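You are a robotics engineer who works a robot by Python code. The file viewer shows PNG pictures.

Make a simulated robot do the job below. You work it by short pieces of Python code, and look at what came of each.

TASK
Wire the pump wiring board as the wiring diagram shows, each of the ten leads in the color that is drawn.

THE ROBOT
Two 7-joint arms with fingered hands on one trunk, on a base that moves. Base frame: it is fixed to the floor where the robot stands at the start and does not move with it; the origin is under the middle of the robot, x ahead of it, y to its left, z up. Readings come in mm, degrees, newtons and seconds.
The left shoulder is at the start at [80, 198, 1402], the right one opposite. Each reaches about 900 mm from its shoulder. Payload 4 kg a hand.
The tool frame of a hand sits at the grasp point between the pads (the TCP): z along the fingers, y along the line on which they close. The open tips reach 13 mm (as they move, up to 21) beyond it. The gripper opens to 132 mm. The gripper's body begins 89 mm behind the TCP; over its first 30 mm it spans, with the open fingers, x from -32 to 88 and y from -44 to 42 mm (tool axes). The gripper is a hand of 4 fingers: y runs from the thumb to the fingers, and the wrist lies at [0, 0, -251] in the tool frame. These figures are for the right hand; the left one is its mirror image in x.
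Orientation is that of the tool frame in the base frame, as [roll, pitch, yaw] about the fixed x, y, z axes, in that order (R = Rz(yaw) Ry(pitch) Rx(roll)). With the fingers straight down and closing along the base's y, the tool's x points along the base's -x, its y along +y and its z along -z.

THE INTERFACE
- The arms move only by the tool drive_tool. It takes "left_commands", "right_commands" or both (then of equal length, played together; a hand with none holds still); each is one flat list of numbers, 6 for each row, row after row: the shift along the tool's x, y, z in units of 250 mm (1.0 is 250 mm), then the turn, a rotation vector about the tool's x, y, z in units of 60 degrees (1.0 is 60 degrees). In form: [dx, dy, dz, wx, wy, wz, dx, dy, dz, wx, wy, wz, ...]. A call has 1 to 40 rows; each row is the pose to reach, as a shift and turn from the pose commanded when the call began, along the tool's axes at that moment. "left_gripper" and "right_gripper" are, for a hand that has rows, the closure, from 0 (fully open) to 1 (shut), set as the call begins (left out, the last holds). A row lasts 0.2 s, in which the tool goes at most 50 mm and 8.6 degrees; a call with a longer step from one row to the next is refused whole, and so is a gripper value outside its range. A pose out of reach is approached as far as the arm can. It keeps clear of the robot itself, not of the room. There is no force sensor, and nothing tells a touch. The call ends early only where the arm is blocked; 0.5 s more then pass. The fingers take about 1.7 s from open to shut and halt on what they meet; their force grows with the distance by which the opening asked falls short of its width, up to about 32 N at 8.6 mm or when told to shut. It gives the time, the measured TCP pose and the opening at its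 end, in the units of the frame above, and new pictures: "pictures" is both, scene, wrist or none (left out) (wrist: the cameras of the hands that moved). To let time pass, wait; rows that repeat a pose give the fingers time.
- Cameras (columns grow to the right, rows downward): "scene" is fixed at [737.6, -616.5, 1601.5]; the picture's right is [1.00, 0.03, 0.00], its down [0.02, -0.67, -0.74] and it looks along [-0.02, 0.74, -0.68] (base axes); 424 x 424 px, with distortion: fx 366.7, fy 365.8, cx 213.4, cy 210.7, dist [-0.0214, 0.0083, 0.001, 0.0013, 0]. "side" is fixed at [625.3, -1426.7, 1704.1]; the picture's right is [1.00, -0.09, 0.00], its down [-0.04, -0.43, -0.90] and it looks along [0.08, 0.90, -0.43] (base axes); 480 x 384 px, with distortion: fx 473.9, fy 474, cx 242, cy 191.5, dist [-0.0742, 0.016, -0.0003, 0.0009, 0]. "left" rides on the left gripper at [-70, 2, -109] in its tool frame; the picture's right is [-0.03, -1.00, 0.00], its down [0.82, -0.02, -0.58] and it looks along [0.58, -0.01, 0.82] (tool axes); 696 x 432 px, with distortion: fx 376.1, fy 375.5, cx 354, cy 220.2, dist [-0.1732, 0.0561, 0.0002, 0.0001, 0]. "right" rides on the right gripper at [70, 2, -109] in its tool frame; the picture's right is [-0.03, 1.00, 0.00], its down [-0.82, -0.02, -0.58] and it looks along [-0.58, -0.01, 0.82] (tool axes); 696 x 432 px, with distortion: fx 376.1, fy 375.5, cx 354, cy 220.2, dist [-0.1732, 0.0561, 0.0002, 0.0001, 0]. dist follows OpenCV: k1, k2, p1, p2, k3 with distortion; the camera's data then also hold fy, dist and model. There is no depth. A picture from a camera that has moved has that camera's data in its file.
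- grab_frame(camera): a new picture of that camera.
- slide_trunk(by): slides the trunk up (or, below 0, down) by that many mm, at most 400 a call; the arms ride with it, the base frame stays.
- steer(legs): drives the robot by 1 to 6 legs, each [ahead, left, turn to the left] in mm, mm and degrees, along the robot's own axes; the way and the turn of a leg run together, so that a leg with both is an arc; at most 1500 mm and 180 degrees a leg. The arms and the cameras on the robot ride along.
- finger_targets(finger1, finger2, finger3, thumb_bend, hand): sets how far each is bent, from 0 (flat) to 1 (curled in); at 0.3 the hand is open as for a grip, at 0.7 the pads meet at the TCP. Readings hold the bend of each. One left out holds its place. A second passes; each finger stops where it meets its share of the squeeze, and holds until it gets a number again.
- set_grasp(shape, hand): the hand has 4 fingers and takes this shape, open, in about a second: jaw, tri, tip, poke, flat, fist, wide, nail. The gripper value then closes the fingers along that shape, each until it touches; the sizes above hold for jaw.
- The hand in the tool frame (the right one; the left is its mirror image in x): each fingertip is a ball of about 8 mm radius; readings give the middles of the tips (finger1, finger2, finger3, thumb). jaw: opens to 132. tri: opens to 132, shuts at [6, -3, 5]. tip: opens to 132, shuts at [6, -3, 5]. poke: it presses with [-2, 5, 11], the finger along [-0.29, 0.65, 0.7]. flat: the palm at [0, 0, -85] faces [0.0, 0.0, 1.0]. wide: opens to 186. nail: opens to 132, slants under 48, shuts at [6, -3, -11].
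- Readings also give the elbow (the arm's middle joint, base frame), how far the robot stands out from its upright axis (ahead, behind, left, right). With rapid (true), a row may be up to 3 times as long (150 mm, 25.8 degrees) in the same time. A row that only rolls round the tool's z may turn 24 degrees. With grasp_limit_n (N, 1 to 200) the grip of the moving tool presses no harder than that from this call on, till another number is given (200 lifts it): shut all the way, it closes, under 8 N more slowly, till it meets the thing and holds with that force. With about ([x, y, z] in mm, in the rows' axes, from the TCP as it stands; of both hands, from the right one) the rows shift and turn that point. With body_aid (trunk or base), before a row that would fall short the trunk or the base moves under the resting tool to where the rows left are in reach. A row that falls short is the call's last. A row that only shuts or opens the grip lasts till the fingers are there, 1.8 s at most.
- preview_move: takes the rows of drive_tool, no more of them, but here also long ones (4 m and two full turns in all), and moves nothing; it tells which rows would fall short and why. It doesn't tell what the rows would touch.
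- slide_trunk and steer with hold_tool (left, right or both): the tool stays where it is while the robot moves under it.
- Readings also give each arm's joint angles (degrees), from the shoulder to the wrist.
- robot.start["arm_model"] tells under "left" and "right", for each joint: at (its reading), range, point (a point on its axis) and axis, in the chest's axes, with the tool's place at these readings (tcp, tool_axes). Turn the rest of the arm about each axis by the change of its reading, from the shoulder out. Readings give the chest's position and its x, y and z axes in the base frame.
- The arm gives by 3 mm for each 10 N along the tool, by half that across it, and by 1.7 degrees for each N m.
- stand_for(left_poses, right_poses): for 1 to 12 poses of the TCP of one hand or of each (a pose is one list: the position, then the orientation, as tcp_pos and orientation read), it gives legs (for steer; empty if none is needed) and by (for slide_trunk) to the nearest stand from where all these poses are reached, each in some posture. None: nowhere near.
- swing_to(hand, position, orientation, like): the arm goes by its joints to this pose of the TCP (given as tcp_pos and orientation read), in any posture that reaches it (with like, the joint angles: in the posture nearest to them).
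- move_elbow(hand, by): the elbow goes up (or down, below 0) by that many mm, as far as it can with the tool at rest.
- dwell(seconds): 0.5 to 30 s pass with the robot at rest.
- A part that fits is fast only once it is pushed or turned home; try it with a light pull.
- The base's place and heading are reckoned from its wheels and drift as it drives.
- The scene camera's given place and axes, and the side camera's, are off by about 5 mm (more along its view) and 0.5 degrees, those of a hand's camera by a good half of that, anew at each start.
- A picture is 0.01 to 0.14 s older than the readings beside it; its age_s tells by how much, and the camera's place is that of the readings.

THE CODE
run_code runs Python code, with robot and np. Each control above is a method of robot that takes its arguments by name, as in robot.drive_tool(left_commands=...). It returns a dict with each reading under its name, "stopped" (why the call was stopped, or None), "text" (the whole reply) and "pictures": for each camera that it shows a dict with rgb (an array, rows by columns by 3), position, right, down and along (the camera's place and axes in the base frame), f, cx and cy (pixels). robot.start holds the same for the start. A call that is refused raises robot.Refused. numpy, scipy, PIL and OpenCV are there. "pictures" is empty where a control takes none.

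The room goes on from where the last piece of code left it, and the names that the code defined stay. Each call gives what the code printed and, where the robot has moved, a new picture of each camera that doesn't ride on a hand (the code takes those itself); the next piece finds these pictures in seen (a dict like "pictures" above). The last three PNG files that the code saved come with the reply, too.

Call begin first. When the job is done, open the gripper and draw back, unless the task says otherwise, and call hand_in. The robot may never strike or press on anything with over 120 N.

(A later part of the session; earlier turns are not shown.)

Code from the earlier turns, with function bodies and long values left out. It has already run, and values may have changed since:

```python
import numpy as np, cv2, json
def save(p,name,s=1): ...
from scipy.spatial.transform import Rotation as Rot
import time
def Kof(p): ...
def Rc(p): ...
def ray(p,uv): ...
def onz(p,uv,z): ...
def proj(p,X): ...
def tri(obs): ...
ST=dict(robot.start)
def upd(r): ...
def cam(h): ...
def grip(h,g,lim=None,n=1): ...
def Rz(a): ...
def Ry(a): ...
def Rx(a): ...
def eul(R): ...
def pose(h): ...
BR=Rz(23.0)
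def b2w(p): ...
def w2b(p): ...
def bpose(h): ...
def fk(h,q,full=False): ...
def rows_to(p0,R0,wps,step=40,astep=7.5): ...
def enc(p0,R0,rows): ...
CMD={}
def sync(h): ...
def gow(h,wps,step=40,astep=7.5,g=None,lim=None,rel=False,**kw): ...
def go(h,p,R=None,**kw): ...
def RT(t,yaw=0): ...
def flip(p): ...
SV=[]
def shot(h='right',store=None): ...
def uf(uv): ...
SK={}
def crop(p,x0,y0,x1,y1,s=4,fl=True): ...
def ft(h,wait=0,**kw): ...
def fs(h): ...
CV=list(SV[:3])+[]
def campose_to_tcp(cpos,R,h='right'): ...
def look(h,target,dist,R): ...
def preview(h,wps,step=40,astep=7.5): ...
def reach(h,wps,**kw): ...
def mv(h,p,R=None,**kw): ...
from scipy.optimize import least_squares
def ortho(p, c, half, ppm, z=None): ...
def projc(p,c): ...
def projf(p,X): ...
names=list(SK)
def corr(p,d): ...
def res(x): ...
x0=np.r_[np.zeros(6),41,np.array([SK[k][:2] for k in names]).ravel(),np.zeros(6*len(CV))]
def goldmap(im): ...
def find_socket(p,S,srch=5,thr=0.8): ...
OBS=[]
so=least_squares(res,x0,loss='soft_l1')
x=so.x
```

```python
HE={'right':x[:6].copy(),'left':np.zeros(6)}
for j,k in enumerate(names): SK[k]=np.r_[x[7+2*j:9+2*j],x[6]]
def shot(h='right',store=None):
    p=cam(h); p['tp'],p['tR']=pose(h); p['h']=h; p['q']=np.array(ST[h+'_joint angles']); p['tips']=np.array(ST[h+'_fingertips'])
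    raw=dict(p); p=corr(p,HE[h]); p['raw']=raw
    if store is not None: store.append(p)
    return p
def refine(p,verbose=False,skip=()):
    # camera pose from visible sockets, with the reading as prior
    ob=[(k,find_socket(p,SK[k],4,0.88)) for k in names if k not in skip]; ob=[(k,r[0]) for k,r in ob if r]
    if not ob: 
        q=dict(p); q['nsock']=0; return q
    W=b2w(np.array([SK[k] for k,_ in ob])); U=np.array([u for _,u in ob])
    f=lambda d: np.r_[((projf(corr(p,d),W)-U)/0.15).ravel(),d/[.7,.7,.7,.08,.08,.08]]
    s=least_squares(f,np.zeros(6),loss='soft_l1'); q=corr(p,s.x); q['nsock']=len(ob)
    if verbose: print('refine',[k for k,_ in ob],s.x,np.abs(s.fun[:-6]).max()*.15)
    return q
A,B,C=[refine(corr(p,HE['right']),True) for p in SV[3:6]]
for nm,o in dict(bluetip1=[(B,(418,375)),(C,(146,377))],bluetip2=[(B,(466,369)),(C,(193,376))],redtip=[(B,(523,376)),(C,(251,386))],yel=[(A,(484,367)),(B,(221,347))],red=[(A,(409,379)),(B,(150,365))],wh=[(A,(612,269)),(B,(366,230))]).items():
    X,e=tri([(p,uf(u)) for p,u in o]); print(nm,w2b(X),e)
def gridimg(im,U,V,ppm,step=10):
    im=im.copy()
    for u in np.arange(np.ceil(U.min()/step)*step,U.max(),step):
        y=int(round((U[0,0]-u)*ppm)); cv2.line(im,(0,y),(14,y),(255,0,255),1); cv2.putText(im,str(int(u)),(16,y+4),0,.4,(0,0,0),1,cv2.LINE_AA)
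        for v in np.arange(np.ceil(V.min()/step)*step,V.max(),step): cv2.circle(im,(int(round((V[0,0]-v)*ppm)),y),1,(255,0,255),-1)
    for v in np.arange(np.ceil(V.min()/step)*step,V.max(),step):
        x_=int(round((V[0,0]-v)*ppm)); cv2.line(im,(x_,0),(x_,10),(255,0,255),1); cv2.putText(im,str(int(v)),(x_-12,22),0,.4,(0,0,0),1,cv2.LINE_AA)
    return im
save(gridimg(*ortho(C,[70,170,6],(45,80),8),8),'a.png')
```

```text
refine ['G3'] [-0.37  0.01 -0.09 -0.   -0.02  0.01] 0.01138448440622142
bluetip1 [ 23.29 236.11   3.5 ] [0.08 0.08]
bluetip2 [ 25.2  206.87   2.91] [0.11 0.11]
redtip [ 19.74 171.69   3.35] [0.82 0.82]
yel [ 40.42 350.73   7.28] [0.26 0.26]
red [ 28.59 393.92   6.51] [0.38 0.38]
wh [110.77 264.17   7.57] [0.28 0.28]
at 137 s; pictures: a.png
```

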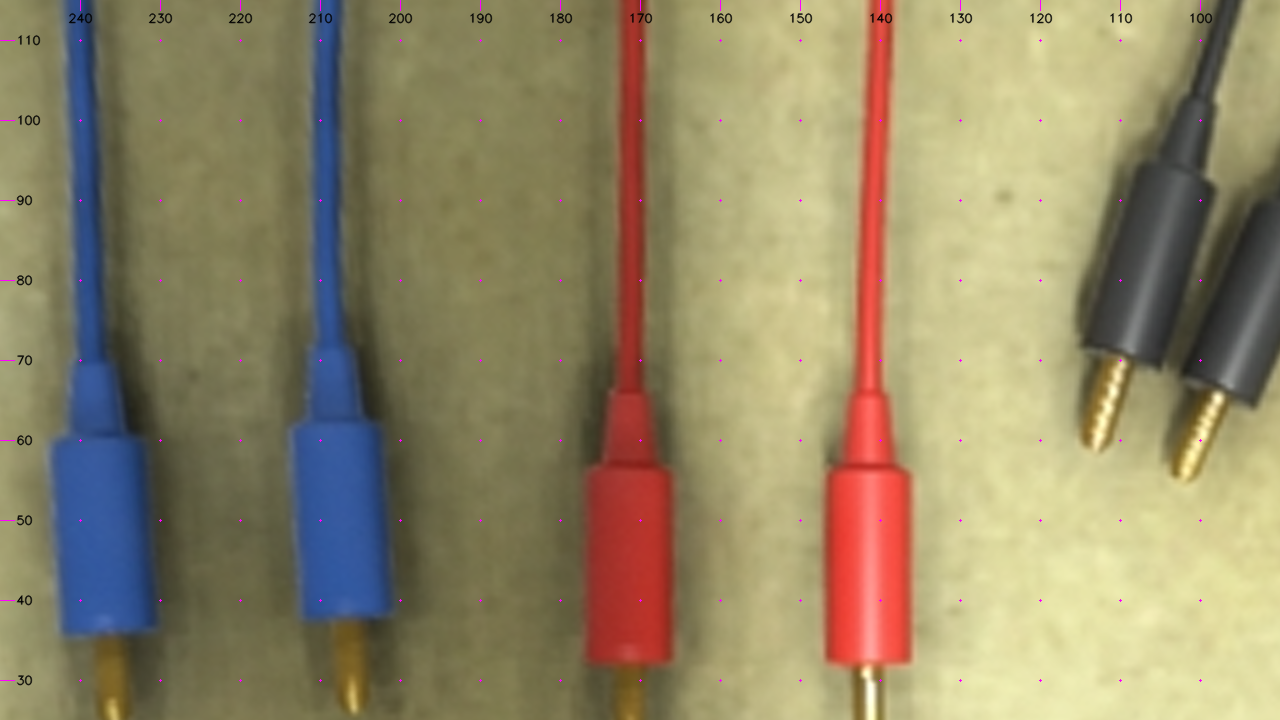

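```python
SG={'right':1,'left':-1}
def RH(h,t,yaw=0): return RT(t,yaw) if h=='right' else RT(t,yaw)@Rz(180)
mv('right',[60,100,170],RT(0))
upd(robot.set_grasp(shape='wide',hand='left'))
w=[(np.array([60,520,190.]),RT(0,a)) for a in (0,60,120,180)]
if reach('left',w): gow('left',[(b2w(p),BR@R) for p,R in w])
print(ST['left_joint angles'])
CL=[]
for tgt,dist,t,yaw in [([300,450,41],230,0,0),([260,430,41],220,-10,-30),([260,430,41],220,-10,-60),([280,430,41],230,10,-80),([300,430,41],240,15,-40),([300,430,41],250,25,0),([300,430,41],240,15,40),([260,430,41],220,-5,80),([260,430,41],220,-10,40),([300,540,41],220,0,20),([300,540,41],220,0,-20),([300,330,41],220,0,0)]:
    R=RH('left',t,yaw); pos=look('left',tgt,dist,R)
    ok=mv('left',pos,R)
    if ok:
        upd(robot.dwell(seconds=0.5)); print(ok,pos,ST['left_joint angles']); p=shot('left',CL)
mv('left',[100,520,170],RH('left',0))
OL=[]
for i,p in enumerate(CL):
    for k in names:
        r=find_socket(p,SK[k],7,0.88)
        if r: OL.append((i,k,r[0]))
def resL(x):
    he=x[:6];D=x[6:].reshape(-1,6);out=[]
    for i,p in enumerate(CL):
        js=[(k,uv) for ii,k,uv in OL if ii==i]
        if js: out.append(((projf(corr(corr(p,he),D[i]),b2w(np.array([SK[k] for k,_ in js])))-np.array([u for _,u in js]))/0.3).ravel())
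    return np.concatenate(out+[(D/[.7,.7,.7,.12,.12,.12]).ravel(),he/[3,3,3,.4,.4,.4]])
so=least_squares(resL,np.zeros(6+6*len(CL)),loss='soft_l1'); print(len(OL),so.x[:6],np.std(so.fun[:2*len(OL)])*.3); print(so.x[6:].reshape(-1,6))
HE['left']=so.x[:6].copy()
save(flip(CL[0]),'a.png')
```

```text
NOREACH left hand would fall short: row 30 (row 30: joint 3, 7 at its end (1 is at the shoulder); short by 1.0 mm and 151.0 degrees; another posture of the arm reaches the last pose; with body_aid the robot looks for a place from which the rows are in reach)
[2.3, -61.3, 86.5, 90.8, 112.6, 156.5, -159.7]
NOREACH left hand would fall short: row 5, 6, 7, 8, 9, 10, 11, 12, 13, 14, 15, 16, 17, 18, 19, 20, 21, 22, 23, 24 (row 5: joint 3, 7 at its end (1 is at the shoulder); short by 13.0 mm and 8.0 degrees; another posture of the arm reaches the last pose; with body_aid the robot looks for a place from which the rows are in reach)
True [221.51 451.99 121.32] [-9.6, 34.5, 4.7, 65.6, 113.2, 151.4, 6.1]
True [237.66 468.29 121.32] [-9.6, 32.2, 7.9, 64.9, 114.0, 145.2, -20.2]
True [266.46 505.05 108.38] [3.2, 31.9, 4.7, 67.8, 144.3, 128.5, -36.2]
True [231.13 487.27 107.9 ] [1.3, 16.6, 7.1, 88.1, 146.2, 124.8, 8.2]
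True [191.46 429.5   96.31] [-14.8, 2.8, 4.8, 104.3, 139.8, 106.1, 70.6]
True [231.65 372.12 107.9 ] [-23.1, 25.7, 3.1, 79.0, 121.8, 125.7, 105.8]
True [251.31 379.58 117.15] [-12.6, 36.5, -0.3, 68.6, 137.4, 131.8, 136.6]
True [226.17 401.35 121.32] [-9.5, 32.9, 5.9, 66.7, 130.6, 144.9, 85.5]
True [245.94 520.11 112.4 ] [-0.4, 27.6, 8.9, 70.3, 128.8, 136.0, 59.9]
True [245.81 559.51 112.4 ] [4.6, 25.7, 13.3, 67.3, 129.7, 134.9, 15.8]
True [242.4 329.8 112.4] [-20.6, 36.3, 5.3, 60.6, 134.4, 127.8, 65.4]
107 [-0.47  1.91  3.24  0.01  0.04  0.08] 0.07133908502089881
[[-0.35  0.51  0.14 -0.04 -0.01 -0.03]
 [ 0.12  0.17  0.29  0.11 -0.03  0.02]
 [ 0.33  0.56  1.04 -0.03  0.    0.03]
 [-0.2   0.25 -0.34 -0.07 -0.04 -0.01]
 [ 0.16 -0.47 -0.47  0.05  0.06  0.04]
 [-0.38  0.54 -0.25 -0.02  0.01 -0.04]
 [-1.56 -1.04 -0.28 -0.05 -0.03  0.01]
 [ 1.26 -0.09  0.01  0.04  0.1   0.04]
 [ 0.07 -0.52  0.55  0.03  0.02  0.05]
 [ 0.23  0.22 -0.13 -0.03 -0.   -0.05]
 [-0.02 -0.36  0.01  0.02 -0.04 -0.06]]
at 170 s; pictures: scene, side, a.png
```

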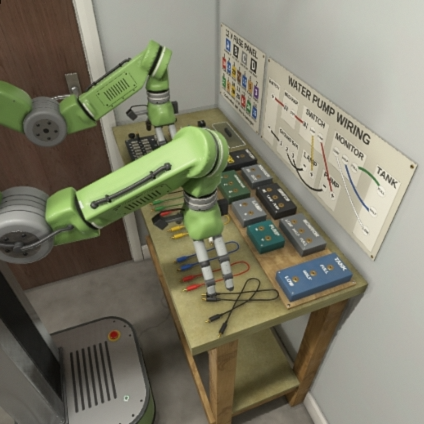

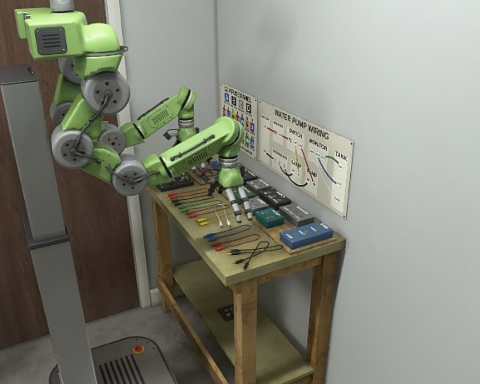

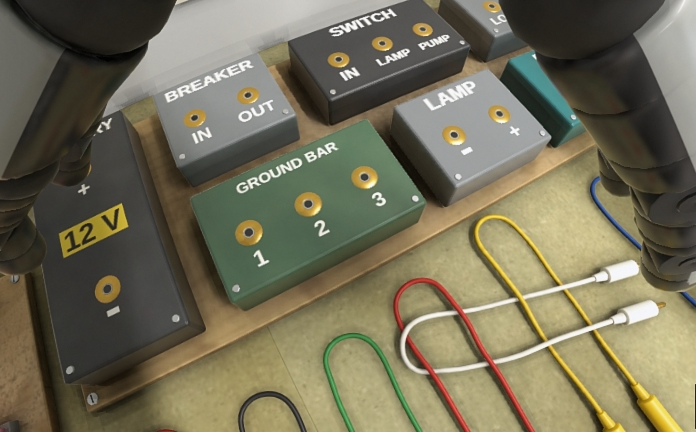

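```python
def gow(h,wps,step=40,astep=7.5,g=None,lim=None,rel=False,tol=6,**kw):
    if not rel or h not in CMD: sync(h)
    p0,R0=CMD[h]; rows=rows_to(p0,R0,wps,step,astep)
    while rows:
        n=0
        while n<min(40,len(rows)) and np.degrees(Rot.from_matrix(CMD[h][1].T@rows[n][1]).magnitude())<150: n+=1
        ch,rows=rows[:n],rows[n:]
        k={h+'_commands':enc(*CMD[h],ch)}
        if g is not None: k[h+'_gripper']=float(g)
        if lim is not None: k['grasp_limit_n']=lim
        r=upd(robot.drive_tool(**k,**kw)); CMD[h]=ch[-1]
        p,R=pose(h); e=np.linalg.norm(p-CMD[h][0]); ea=np.degrees(Rot.from_matrix(R.T@CMD[h][1]).magnitude())
        if r['stopped'] or e>tol or ea>3:
            print('OFF by',round(e,1),round(ea,1),ST[h+'_joint angles']); sync(h); return False
    return True
def PT(h): return np.array([18.*SG[h],0,5])
def pinch(h):
    p,R=bpose(h); return p+R@PT(h)
def mvp(h,P,R=None,**kw):
    if R is None: R=bpose(h)[1]
    return mv(h,np.array(P,float)-R@PT(h),R,**kw)
upd(robot.set_grasp(shape='jaw',hand='right')); grip('right',0.85); fs('right')
print(mvp('right',[47,141.4,40],RT(0)))
R=RH('left',25,-90); pos=look('left',[47,141,30],290,R); print(pos)
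print(mv('left',[60,400,150],RH('left',0,-60)), mv('left',pos,R))
print(pinch('right'),ST['left_joint angles'],ST['right_joint angles'])
def both(name='a.png'):
    a=shot('right');b=shot('left'); save(np.hstack([flip(a),flip(b)]),name); return a,b
a,b=both()
```

```text
[0.65, 0.65, 0.65, 0.63] [[18.7, 17.0, 4.9], [-17.8, 17.8, 4.6], [-18.3, -16.9, 5.6], [17.7, -17.8, 4.5]] 20.6
True
[ 46.1  284.43 105.23]
True True
[ 44.34 145.85  40.7 ] [-22.3, -17.6, 36.3, 89.8, 162.5, 119.9, -12.2] [-3.2, -25.1, 47.1, 77.3, 137.4, 123.0, 49.9]
at 180 s; pictures: scene, side, a.png
```

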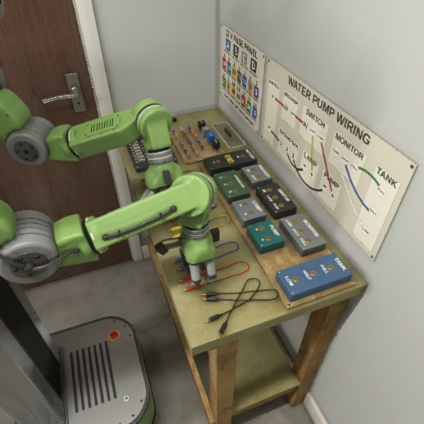

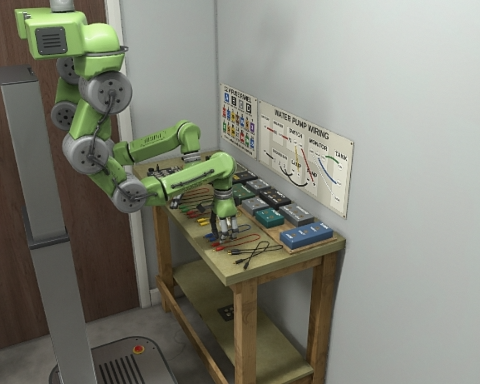

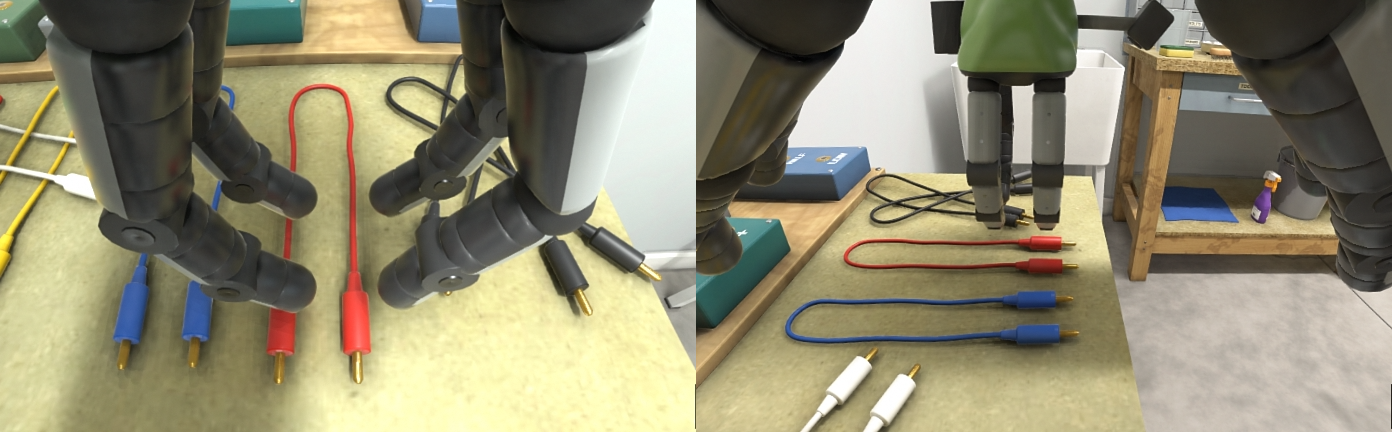

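```python
def settle(h,P,R,n=3,tol=0.8,**kw):
    for i in range(n):
        go(h,np.array(P,float)-R@PT(h),R,**kw)
        e=np.linalg.norm(pinch(h)-P)
        if e<tol: break
    return e
print(settle('right',[47,141.4,22],RT(0)),pinch('right'))
a=shot('right')
def draw_plug(im,p,C,d,s=1,off=(0,0),col=(255,0,255),fl=True):
    C=np.array(C,float);d=np.array(d,float)/np.linalg.norm(d)
    e1=np.cross(d,[0.1,0.2,1]);e1/=np.linalg.norm(e1);e2=np.cross(d,e1);an=np.linspace(0,2*np.pi,32)
    def circ(sx,r): return C+d*sx+r*(np.outer(np.cos(an),e1)+np.outer(np.sin(an),e2))
    for parts in ([(0,5.5),(-24,5.5)],[(0,2),(10,2),(11.4,1.4),(12,.1)],[(-24,3.4),(-33,2.4)]):
        uv=projf(p,b2w(np.vstack([circ(*q) for q in parts])))
        if fl: uv=np.array([695,431])-uv
        uv=(uv-off+.5)*s-.5
        hull=cv2.convexHull((uv*16).astype(np.int32)); cv2.polylines(im,[hull],True,col,1,cv2.LINE_AA,4)
def draw_ball(im,p,X,r,s=1,off=(0,0),col=(0,255,0)):
    X=np.array(X,float); v=X-w2b(p['position']);v/=np.linalg.norm(v);e1=np.cross(v,[1,0.1,0.1]);e1/=np.linalg.norm(e1);e2=np.cross(v,e1);an=np.linspace(0,2*np.pi,32)
    uv=np.array([695,431])-projf(p,b2w(X+r*(np.outer(np.cos(an),e1)+np.outer(np.sin(an),e2))));uv=(uv-off+.5)*s-.5
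    cv2.polylines(im,[(uv*16).astype(np.int32)],True,col,1,cv2.LINE_AA,4)
def tipsb(p): return w2b(p['tp']+p['tips']@p['tR'].T)
im=crop(a,220,150,470,410,4); draw_plug(im,a,[32.2,141.4,5.5],[-1,0,0],4,(220,150))
for t in tipsb(a): draw_ball(im,a,t,8,4,(220,150))
save(im,'a.png')
```

```text
1.9832191368160865 [ 48.87 141.84  21.51]
at 182 s; pictures: scene, side, a.png
```

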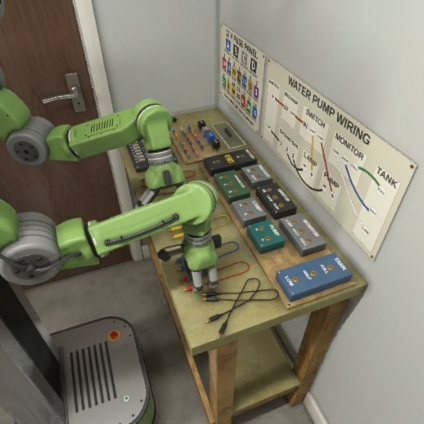

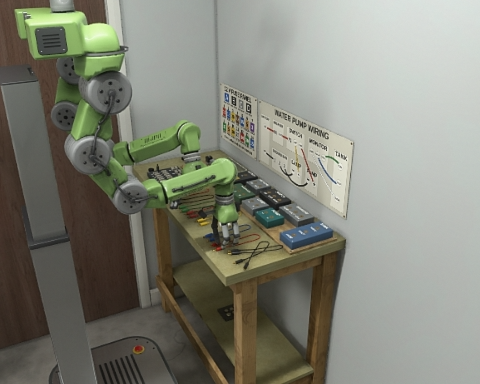

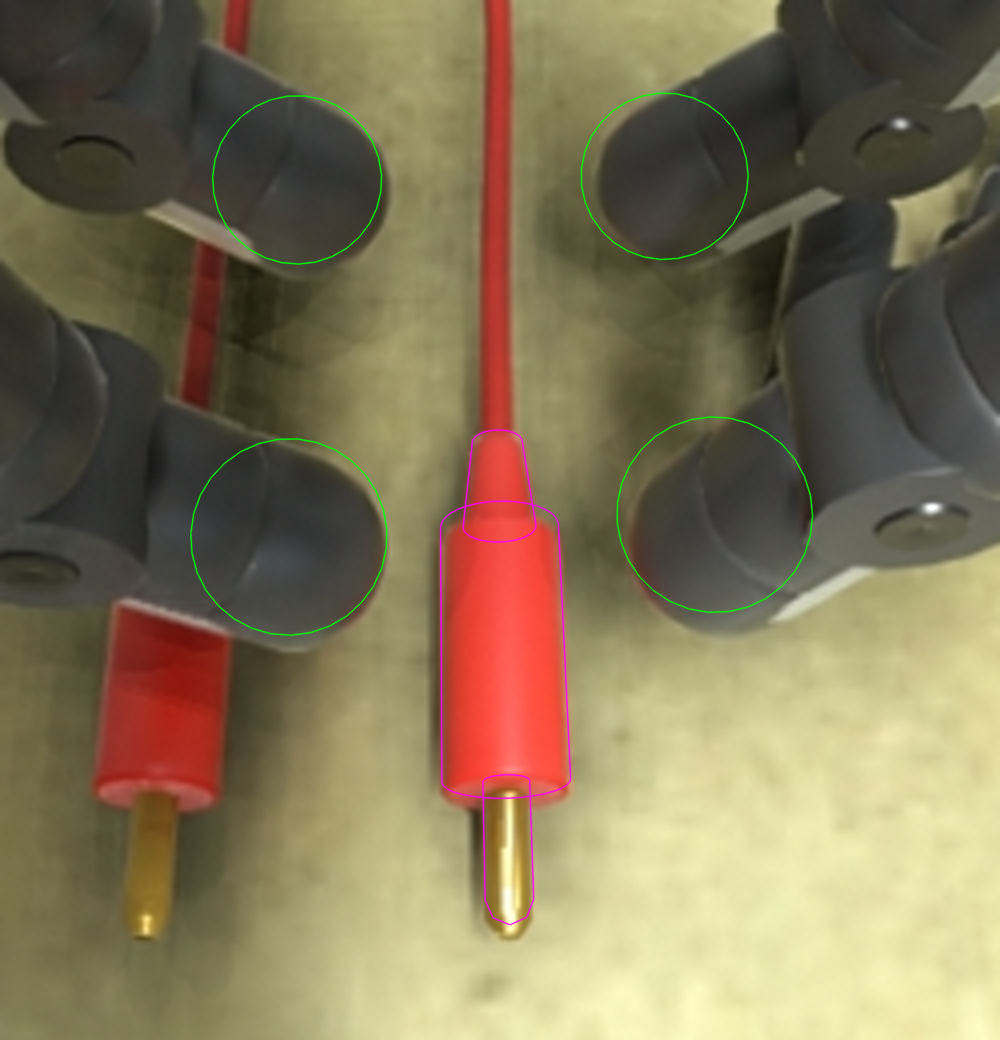

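```python
def rel(h,dp,Rd=None,about=None,**kw):
    # relative move in bench axes from the commanded pose; Rd turns about 'about' (tool coords)
    p,R=CMD[h]; dp=BR@np.array(dp,float)
    if Rd is None: return gow(h,[(p+dp,R)],rel=True,**kw)
    ab=PT(h) if about is None else np.array(about,float); c=p+R@ab; rv=Rot.from_matrix(BR@Rd@BR.T).as_rotvec()
    n=max(1,int(np.ceil(np.degrees(np.linalg.norm(rv))/kw.get('astep',7.5))))
    w=[]
    for k in range(1,n+1):
        R2=Rot.from_rotvec(rv*k/n).as_matrix()@R; w.append((c+dp*k/n-R2@ab,R2))
    return gow(h,w,rel=True,**kw)
sync('right')
rel('right',[-2,0,-10],step=5); print(pinch('right')); fs('right')
rel('right',[0,0,-2],step=5); print(pinch('right')); fs('right')
rel('right',[0,0,-1.5],step=5); print(pinch('right')); fs('right')
ft('right',0.5,finger1=0.72,thumb_bend=0.72); fs('right'); print(pinch('right'))
a=shot('right'); b=shot('left')
save(np.hstack([crop(a,220,150,470,410,3),crop(b,280,150,410,280,6)]),'a.png')
```

```text
[ 46.39 142.14  11.61]
[0.64, 0.64, 0.64, 0.63] [[18.7, 17.0, 4.9], [-17.7, 18.1, 4.3], [-18.3, -16.9, 5.6], [17.7, -17.8, 4.5]] 20.8
[ 46.82 141.63   9.81]
[0.64, 0.64, 0.64, 0.63] [[18.7, 17.0, 4.9], [-17.7, 18.1, 4.3], [-18.3, -16.9, 5.6], [17.7, -17.8, 4.5]] 20.8
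[ 47.03 141.87   9.51]
[0.65, 0.64, 0.64, 0.63] [[18.7, 17.0, 4.9], [-17.7, 18.1, 4.3], [-18.3, -16.9, 5.6], [17.7, -17.8, 4.5]] 20.9
[0.65, 0.64, 0.64, 0.71] [[17.7, 15.8, 5.7], [-17.7, 18.1, 4.3], [-18.3, -16.9, 5.6], [17.3, -3.5, 4.0]] 4.2
[ 47.3  140.45  10.71]
at 186 s; pictures: scene, side, a.png
```

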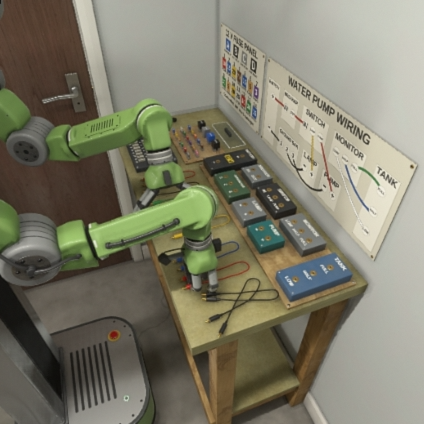

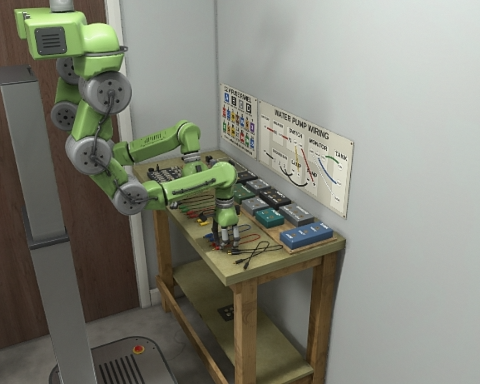

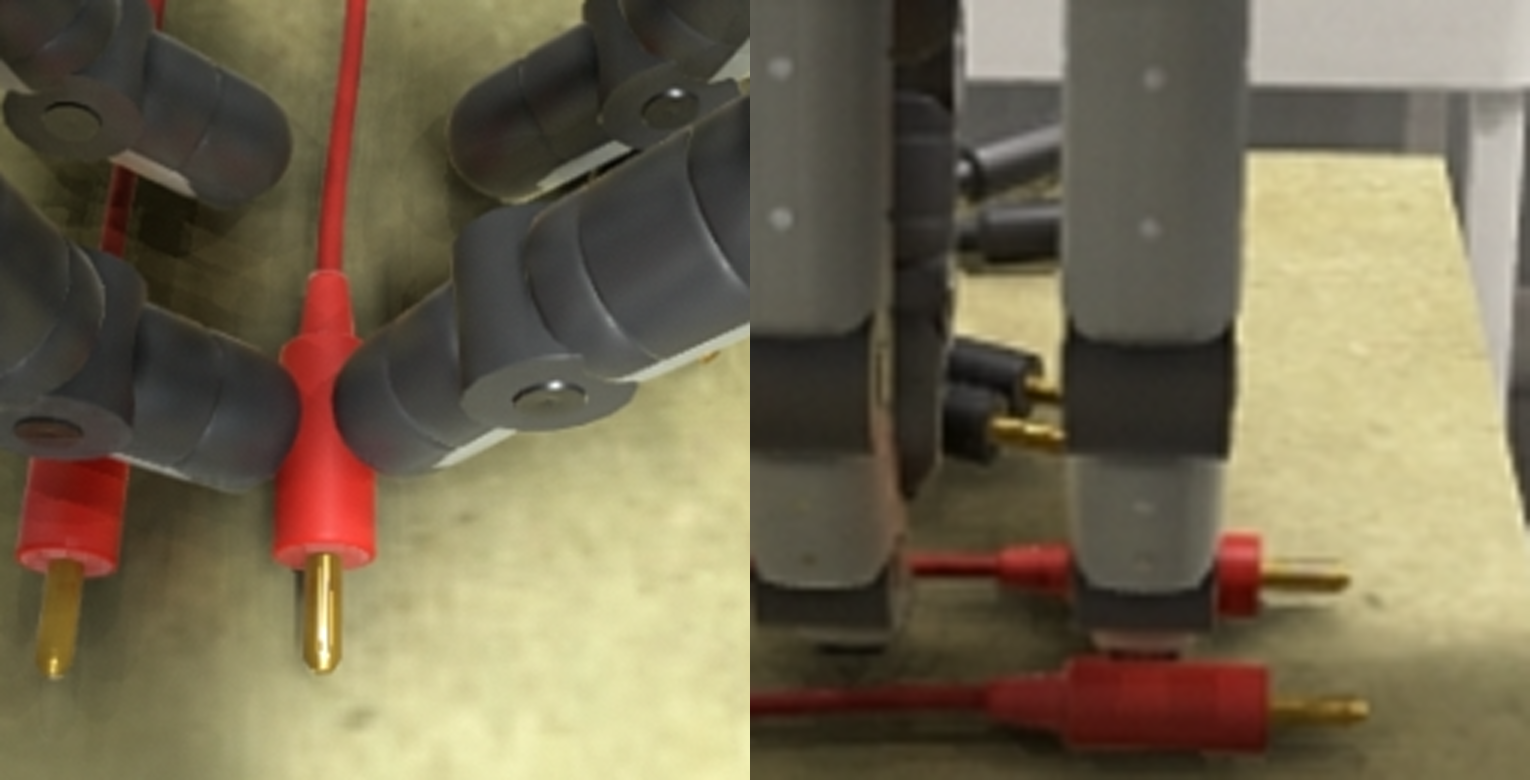

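```python
rel('right',[0,0,20],step=6); print(pinch('right')); fs('right')
a=shot('right'); b=shot('left')
save(np.hstack([crop(a,220,150,470,410,3),crop(b,280,150,410,280,6)]),'a.png')
```

```text
[ 46.39 140.88  29.07]
[0.63, 0.64, 0.64, 0.73] [[17.9, 19.2, 7.6], [-17.7, 18.1, 4.3], [-18.3, -16.9, 5.6], [18.0, 0.4, 2.3]] 4.0
at 187 s; pictures: scene, side, a.png
```

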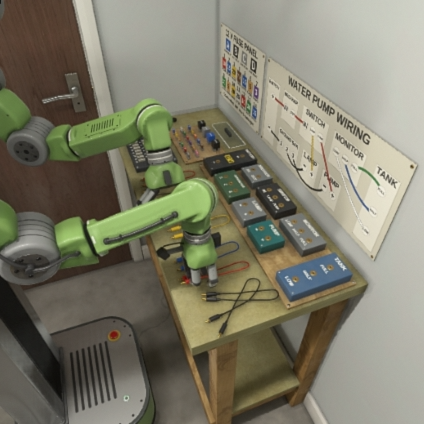

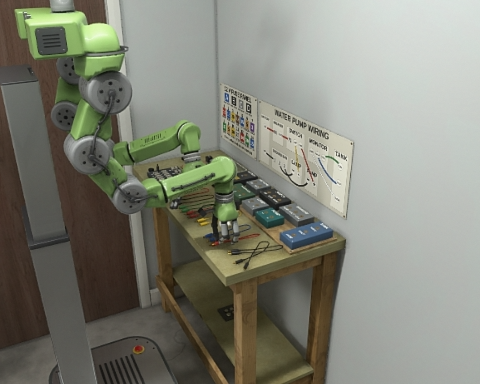

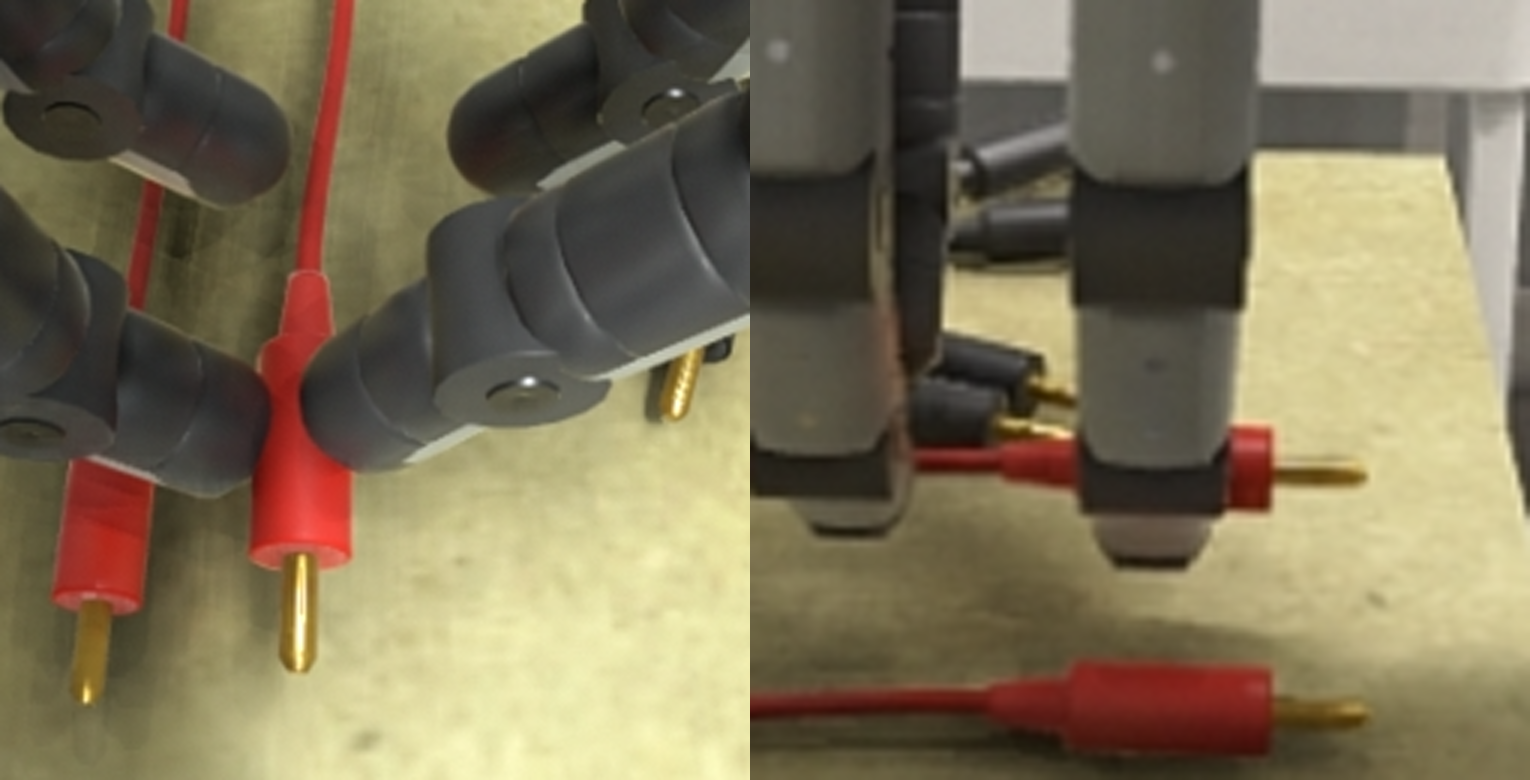

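```python
from scipy.ndimage import map_coordinates
def colmap(im,col):
    f=im.astype(np.float32);R,G,B=f[...,0],f[...,1],f[...,2];c=lambda x:np.clip(x,0,1)
    if col=='red': return c(((R-np.maximum(G,B))/(R+20)-.2)/.15)
    if col=='blue': return c(((B-R)/(B+20)-.25)/.15)
    if col=='green': return c(((G-R)/(G+20)-.2)/.15)*c(((G-B)/(G+20)-.1)/.1)
    if col=='yellow': return c(((G-B)/(G+20)-.45)/.15)*c((R/(G+1)-.95)/.1)
    if col=='white': return c((.2-(f.max(2)-f.min(2))/(f.max(2)+20))/.08)*c((f.mean(2)-110)/40)
    if col=='black': return c((.25-(f.max(2)-f.min(2))/(f.max(2)+30))/.1)*c((130-f.mean(2))/30)
    if col=='gold': return c(((R-B)/(R+30)-.25)/.2)*c((R/(G+1)-1.03)/.08)*c((1.7-R/(G+1))/.2)
def prep(p,col):
    lab=cv2.cvtColor(p['rgb'].astype(np.float32)/255,cv2.COLOR_RGB2Lab); lab[...,0]*=0.8
    m=np.dstack([colmap(p['rgb'],col),colmap(p['rgb'],'gold')])
    return {s:(cv2.GaussianBlur(lab,(0,0),s),cv2.GaussianBlur(m,(0,0),s)) for s in (2.0,1.0,0.5)}
def samp(img,uv):
    sh=uv.shape[:-1]; u=uv.reshape(-1,2).astype(np.float32)
    x=np.clip(u[:,0],0,img.shape[1]-1.001);y=np.clip(u[:,1],0,img.shape[0]-1.001);x0=x.astype(int);y0=y.astype(int);a=(x-x0)[:,None];b=(y-y0)[:,None]
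    o=(img[y0,x0]*(1-a)+img[y0,x0+1]*a)*(1-b)+(img[y0+1,x0]*(1-a)+img[y0+1,x0+1]*a)*b
    return o.reshape(sh+(img.shape[2],))
# samples: s, lateral, along-arc radius term, normal(lat,ax), weight
_S=[]
for s_ in np.arange(-23,-.5,2.): _S+=[(s_,k*5.5,0,k,0,1) for k in(1,-1)]
for s_ in np.arange(3.5,10.1,1.3): _S+=[(s_,k*2,0,k,0,1.5) for k in(1,-1)]
for s_ in (-27,-29,-31): _S+=[(s_,k*(3.4+(s_+24)/9),0,k,0,.7) for k in(1,-1)]
for l in (3,3.8,4.6): _S+=[(0,k*l,np.sqrt(5.5**2-l*l),0,1,1.5) for k in(1,-1)]
for l in (4.2,4.8): _S+=[(-24,k*l,-np.sqrt(5.5**2-l*l),0,-1,1.2) for k in(1,-1)]
_S+=[(12,0,0,0,1,3),(11.4,1.2,0,.6,.8,2),(11.4,-1.2,0,-.6,.8,2)]
_S=np.array(_S)
_I=np.array([(s_,l,0) for s_ in np.arange(-22,-1,4.) for l in(-3.5,0,3.5)]+[(s_,l,1) for s_ in (5,7,9,10.5) for l in (-1,1)])
def plug_score(p,pre,C,d,sig,mask=None,wsock=1):
    Rm=BR.T@Rc(p); c=(C-w2b(p['position']))@Rm; dd=d@Rm
    e=np.cross(dd,c);e/=np.linalg.norm(e,axis=1)[:,None]; f=np.cross(e,dd)
    v=c/np.linalg.norm(c,axis=1)[:,None]; g=np.cross(v,e); g*=np.sign((g*dd).sum(1))[:,None]; f*=np.sign((f*g).sum(1))[:,None]
    X=c[:,None]+_S[None,:,0,None]*dd[:,None]+_S[None,:,1,None]*e[:,None]+_S[None,:,2,None]*f[:,None]
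    uv=projc(p,X); n=projc(p,X+.1*(_S[None,:,3,None]*e[:,None]+_S[None,:,4,None]*g[:,None]))-uv; n/=np.linalg.norm(n,axis=2)[...,None]
    lab,m=pre[sig]; de=max(0.8,sig*1.1)
    df=np.linalg.norm(samp(lab,uv+de*n)-samp(lab,uv-de*n),axis=2); w=_S[:,5][None]
    sc=df/(df+14)
    if mask is not None: mk=samp(mask,uv)[...,0]; sc=sc*(1-mk)+0.4*mk
    XI=c[:,None]+_I[None,:,0,None]*dd[:,None]+_I[None,:,1,None]*e[:,None]; ui=projc(p,XI); mi=samp(m,ui)
    si=np.where(_I[None,:,2]>0,mi[...,1],mi[...,0])
    if mask is not None: mk=samp(mask,ui)[...,0]; si=si*(1-mk)+0.8*mk
    return (sc*w).sum(1)+0.6*si.sum(1)
def ballmask(p,balls,r=8.5):
    m=np.zeros(p['rgb'].shape[:2],np.float32)
    for X in balls:
        c=(b2w(X)-p['position'])@Rc(p)
        if c[2]<20: continue
        uv=projc(p,c); cv2.circle(m,(int(uv[0]),int(uv[1])),int(r*p['f']/np.linalg.norm(c)),1,-1)
    return cv2.GaussianBlur(m,(0,0),1)[...,None]
def fit_plug(views,col,C0,d0,B,sd,prior=None,masks=None,N=1500,seed=0):
    # B: rows = 3 translation axes, 2 direction axes; sd: search spread (mm,mm,mm,deg,deg); rotation about body centre
    rng=np.random.default_rng(seed); pres=[prep(p,col) for p in views]; C0=np.array(C0,float);d0=np.array(d0,float);B=np.array(B,float);sd=np.array(sd,float)
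    masks=masks or [None]*len(views)
    def mk(x):
        d=d0+np.tan(np.radians(np.clip(x[:,3:5],-70,70)))@B[3:5]; d/=np.linalg.norm(d,axis=1)[:,None]
        return C0-12*d0+x[:,:3]@B[:3]+12*d,d
    mu=np.zeros(5);cov=np.diag(sd**2+1e-12)
    for it,sig in enumerate([2.,2.,2.,1.,1.,1.,.5,.5,.5,.5,.5]):
        x=rng.multivariate_normal(mu,cov,N*(4 if it==0 else 1)); C,d=mk(x)
        s=sum(plug_score(p,pr,C,d,sig,m) for p,pr,m in zip(views,pres,masks))-0.5*((x/(sd+1e-6))**2).sum(1)*0.5
        if prior is not None: s=s-prior(C,d)
        o=np.argsort(-s)[:40]; mu=x[o].mean(0); cov=np.cov(x[o].T)*1.6+np.diag((np.minimum(sd,[1,1,1,2,2])*0.04)**2+1e-12)
    C,d=mk(mu[None]); return C[0],d[0],s[o[0]]
def basis(d):
    d=np.array(d,float)/np.linalg.norm(d); e1=np.cross(d,[0,0,1] if abs(d[2])<.9 else [1,0,0]);e1/=np.linalg.norm(e1);return np.vstack([np.eye(3),e1,np.cross(d,e1)])
def view_plug(p,C,d,half=60,s=5,balls=(),extra=None):
    uv=np.array([695,431])-projf(p,b2w(np.array(C)-6*np.array(d))); x0=int(np.clip(uv[0]-half,0,696-2*half));y0=int(np.clip(uv[1]-half,0,432-2*half))
    im=crop(p,x0,y0,x0+2*half,y0+2*half,s); draw_plug(im,p,C,d,s,(x0,y0))
    for t in balls: draw_ball(im,p,t,8,s,(x0,y0))
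    if extra is not None:
        for X,r in extra: draw_ball(im,p,X,r,s,(x0,y0),(0,255,255))
    return im
t0=time.time()
tb=tipsb(a)
C,d,s=fit_plug([a,b],'red',[32,149,24],[-1,0,0],basis([-1,0,0]),[3,3,3,5,5],masks=[ballmask(a,tb),ballmask(b,[tb[0]+[0,k,k] for k in (0,5,10,15)])])
print(C,d,s,time.time()-t0)
pp,RR=bpose('right'); print('in tool',RR.T@(C-pp),RR.T@d,a['tips'])
save(np.hstack([view_plug(a,C,d,80,4,tb),view_plug(b,C,d,40,8,tb)]),'a.png')
```

```text
[ 32.07 149.26  22.88] [-1.    0.02 -0.03] 90.93084165881018 2.864305019378662
in tool [32.37  8.35 11.09] [1.   0.02 0.02] [[ 17.9  19.2   7.6]
 [-17.7  18.1   4.3]
 [-18.3 -16.9   5.6]
 [ 18.    0.4   2.3]]
at 187 s; pictures: a.png
```

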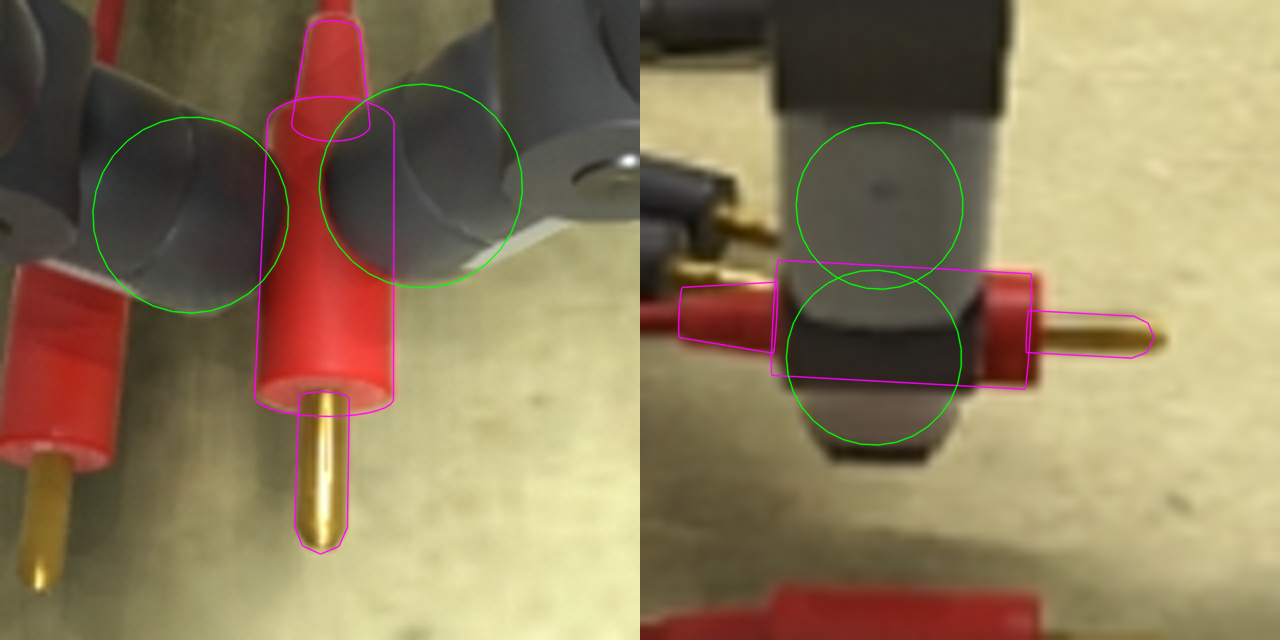

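```python
rel('right',[0,0,-17],step=6); print(pinch('right'))
ft('right',0.5,finger1=0.6,thumb_bend=0.64); fs('right')
rel('right',[0,0,10],step=6)
def gr(h,g,lim=None,n=1):
    k={h+'_commands':[0]*6*n,h+'_gripper':float(g)}
    if lim is not None: k['grasp_limit_n']=lim
    return upd(robot.drive_tool(**k))
gr('right',0.85); fs('right')
a=shot('right'); tb=tipsb(a)
C,d,s=fit_plug([a],'red',[32,147,5.5],[-1,0,0],basis([-1,0,0]),[4,5,0,8,0],masks=[ballmask(a,tb)])
print(C,d,s,pinch('right'))
save(view_plug(a,C,d,100,4,tb),'a.png')
```

```text
[ 46.92 141.16  11.97]
[0.63, 0.64, 0.64, 0.65] [[18.5, 19.6, 5.8], [-17.7, 18.1, 4.3], [-18.3, -16.9, 5.6], [18.0, -15.9, 4.4]] 20.3
[0.63, 0.64, 0.64, 0.65] [[17.1, 19.0, 4.2], [-17.7, 18.1, 4.3], [-17.6, -17.8, 5.1], [17.8, -18.4, 5.7]] 19.7
[ 31.04 138.89   5.5 ] [-1.   -0.02  0.  ] 52.60039777117505 [ 47.34 140.55  19.61]
at 192 s; pictures: scene, side, a.png
```

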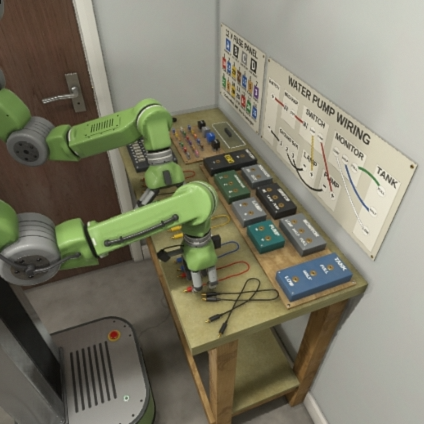

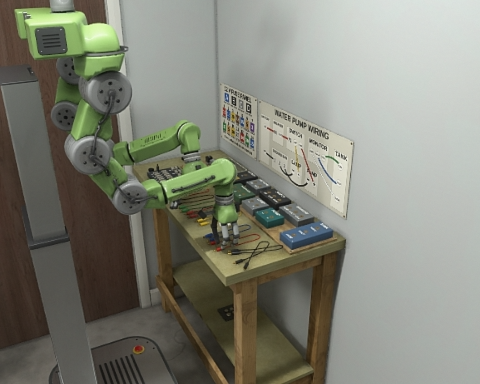

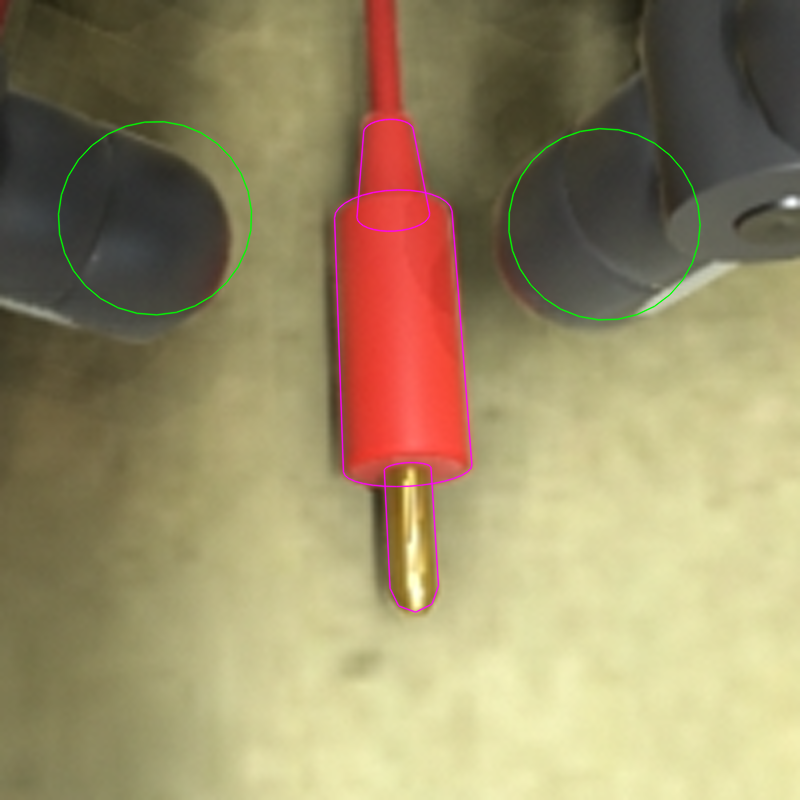

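```python
def inhand(h,col,C0t=None,d0t=None,sd=(3,3,3,5,5),other=None,show=True,p=None):
    a=p or shot(h); tb=tipsb(a); pp,RR=w2b(a['tp']),BR.T@a['tR']
    if C0t is None: C0t=np.array([32.*SG[h],0,9]); d0t=np.array([1.*SG[h],0,0])
    C0=pp+RR@C0t; d0=RR@d0t; B=np.vstack([RR.T,RR[:,1],np.cross(RR[:,1],d0)])
    vs=[a];ms=[ballmask(a,tb)]
    if other is not None: vs.append(other); ms.append(ballmask(other,tb))
    C,d,s=fit_plug(vs,col,C0,d0,B,sd,masks=ms)
    Ct,dt=RR.T@(C-pp),RR.T@d
    print('in tool',Ct,dt,'b=%.1f'%np.degrees(np.arctan2(dt[0]*SG[h],dt[2])),'score %.1f'%s,'tips',a['tips'][0],a['tips'][3])
    if show: save(np.hstack([view_plug(a,C,d,80,4,tb)]+([view_plug(other,C,d,40,8)] if other is not None else [])),'ih.png')
    return Ct,dt,C,d
rel('right',[-1,-1.5,-9.6],step=5); print(pinch('right'))
gr('right',1.0,lim=16); fs('right'); print(pinch('right'))
rel('right',[0,0,20],step=6); fs('right')
o=inhand('right','red',other=shot('left'))
```

```text
[ 46.46 140.81  10.84]
[0.67, 0.71, 0.7, 0.68] [[17.4, 13.0, 5.1], [-17.7, 5.7, 6.3], [-17.7, -8.1, 5.7], [17.9, -11.3, 5.9]] 2.8
[ 46.65 140.74  11.11]
[0.72, 0.71, 0.71, 0.71] [[18.2, 5.7, 2.8], [-17.8, 4.8, 5.8], [-17.9, -6.4, 6.0], [18.4, -5.4, 3.1]] 0.0
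in tool [27.55  2.66  7.11] [ 0.97  0.2  -0.13] b=97.4 score 56.7 tips [18.2  5.7  2.8] [18.4 -5.4  3.1]
at 196 s; pictures: scene, side, ih.png
```

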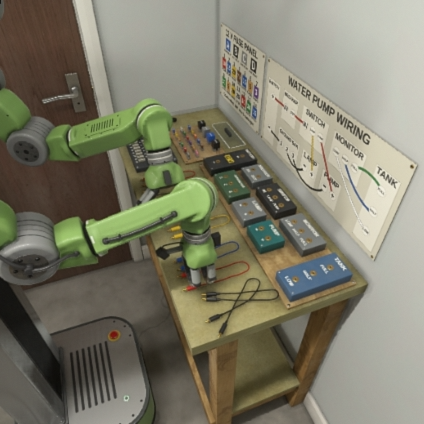

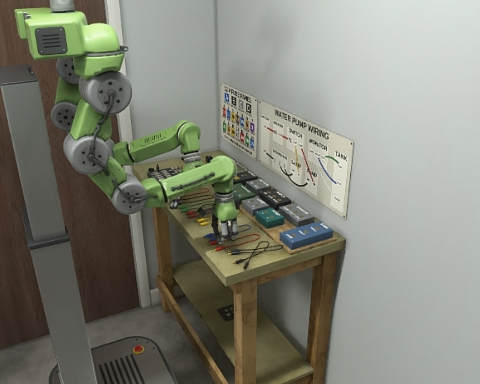

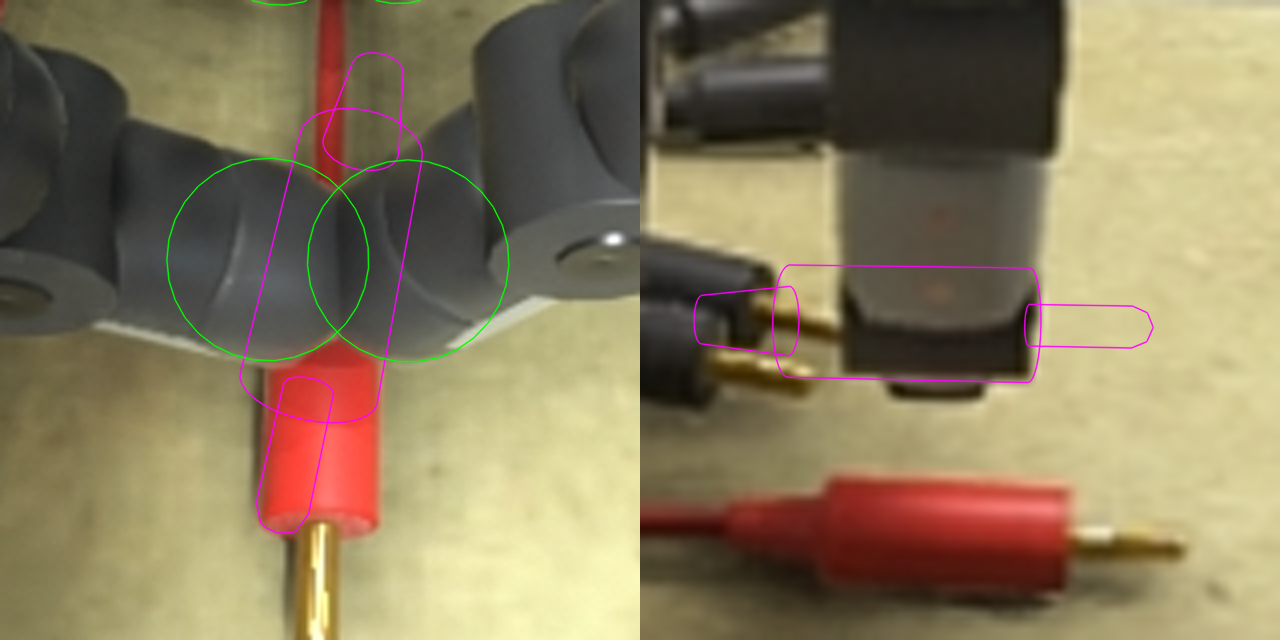

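```python
gr('right',0.85)
mvp('right',[47,170,70],RT(0,-90)@np.eye(3))
print(ST['right_joint angles'])
def prof(p,h):
    # image of the tool's y-z plane through the near/far pair, 6 px per mm
    pp,RR=pose(h); out=[]
    ys=np.arange(-70,70,1/5); zs=np.arange(-60,25,1/5); Y,Z=np.meshgrid(ys,zs)
    cx=(RR.T@(p['position']-pp))[0]
    P=pp+np.stack([np.full_like(Y,18*np.sign(cx)),Y,Z],-1)@RR.T; uv=projf(p,P).astype(np.float32)
    im=cv2.remap(p['rgb'],uv[...,0],uv[...,1],cv2.INTER_CUBIC)
    for y in range(-60,70,10):
        for z in range(-50,25,10): cv2.circle(im,((y+70)*5,(z+60)*5),2 if y and z else 3,(255,0,255),-1)
    return im
R=RH('left',45,-90); pos=look('left',[47,170,75],230,R); print(pos)
pos=pos+[0,0,10]
mv('left',pos,R)
b=shot('left'); im1=prof(b,'right'); 
upd(robot.set_grasp(shape='nail',hand='right')); gr('right',0.83); fs('right')
b=shot('left'); im2=prof(b,'right')
gr('right',0.91); fs('right')
b=shot('left'); im3=prof(b,'right')
save(np.vstack([np.hstack([im1,im2]),np.hstack([im3,cv2.resize(flip(b),(700,425))])]),'a.png')
```

```text
[-4.4, -23.2, 39.4, 90.8, 129.0, 136.3, 132.3]
[ 46.7  271.12  86.46]
NOREACH left hand would fall short: row 1, 2, 3 (row 1: joint 5 at its end (1 is at the shoulder); short by 3.0 mm and 3.0 degrees; another posture of the arm reaches the last pose; with body_aid the robot looks for a place from which the rows are in reach)
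[0.7, 0.7, 0.7, 0.53] [[17.9, 17.8, -11.2], [-18.3, 17.0, -11.0], [-18.1, -17.3, -11.7], [19.0, -20.1, -11.2]] 21.2
[0.74, 0.74, 0.74, 0.57] [[18.9, 10.1, -11.9], [-17.5, 9.6, -11.6], [-18.7, -9.3, -12.3], [17.7, -12.3, -11.7]] 9.7
at 204 s; pictures: scene, side, a.png
```

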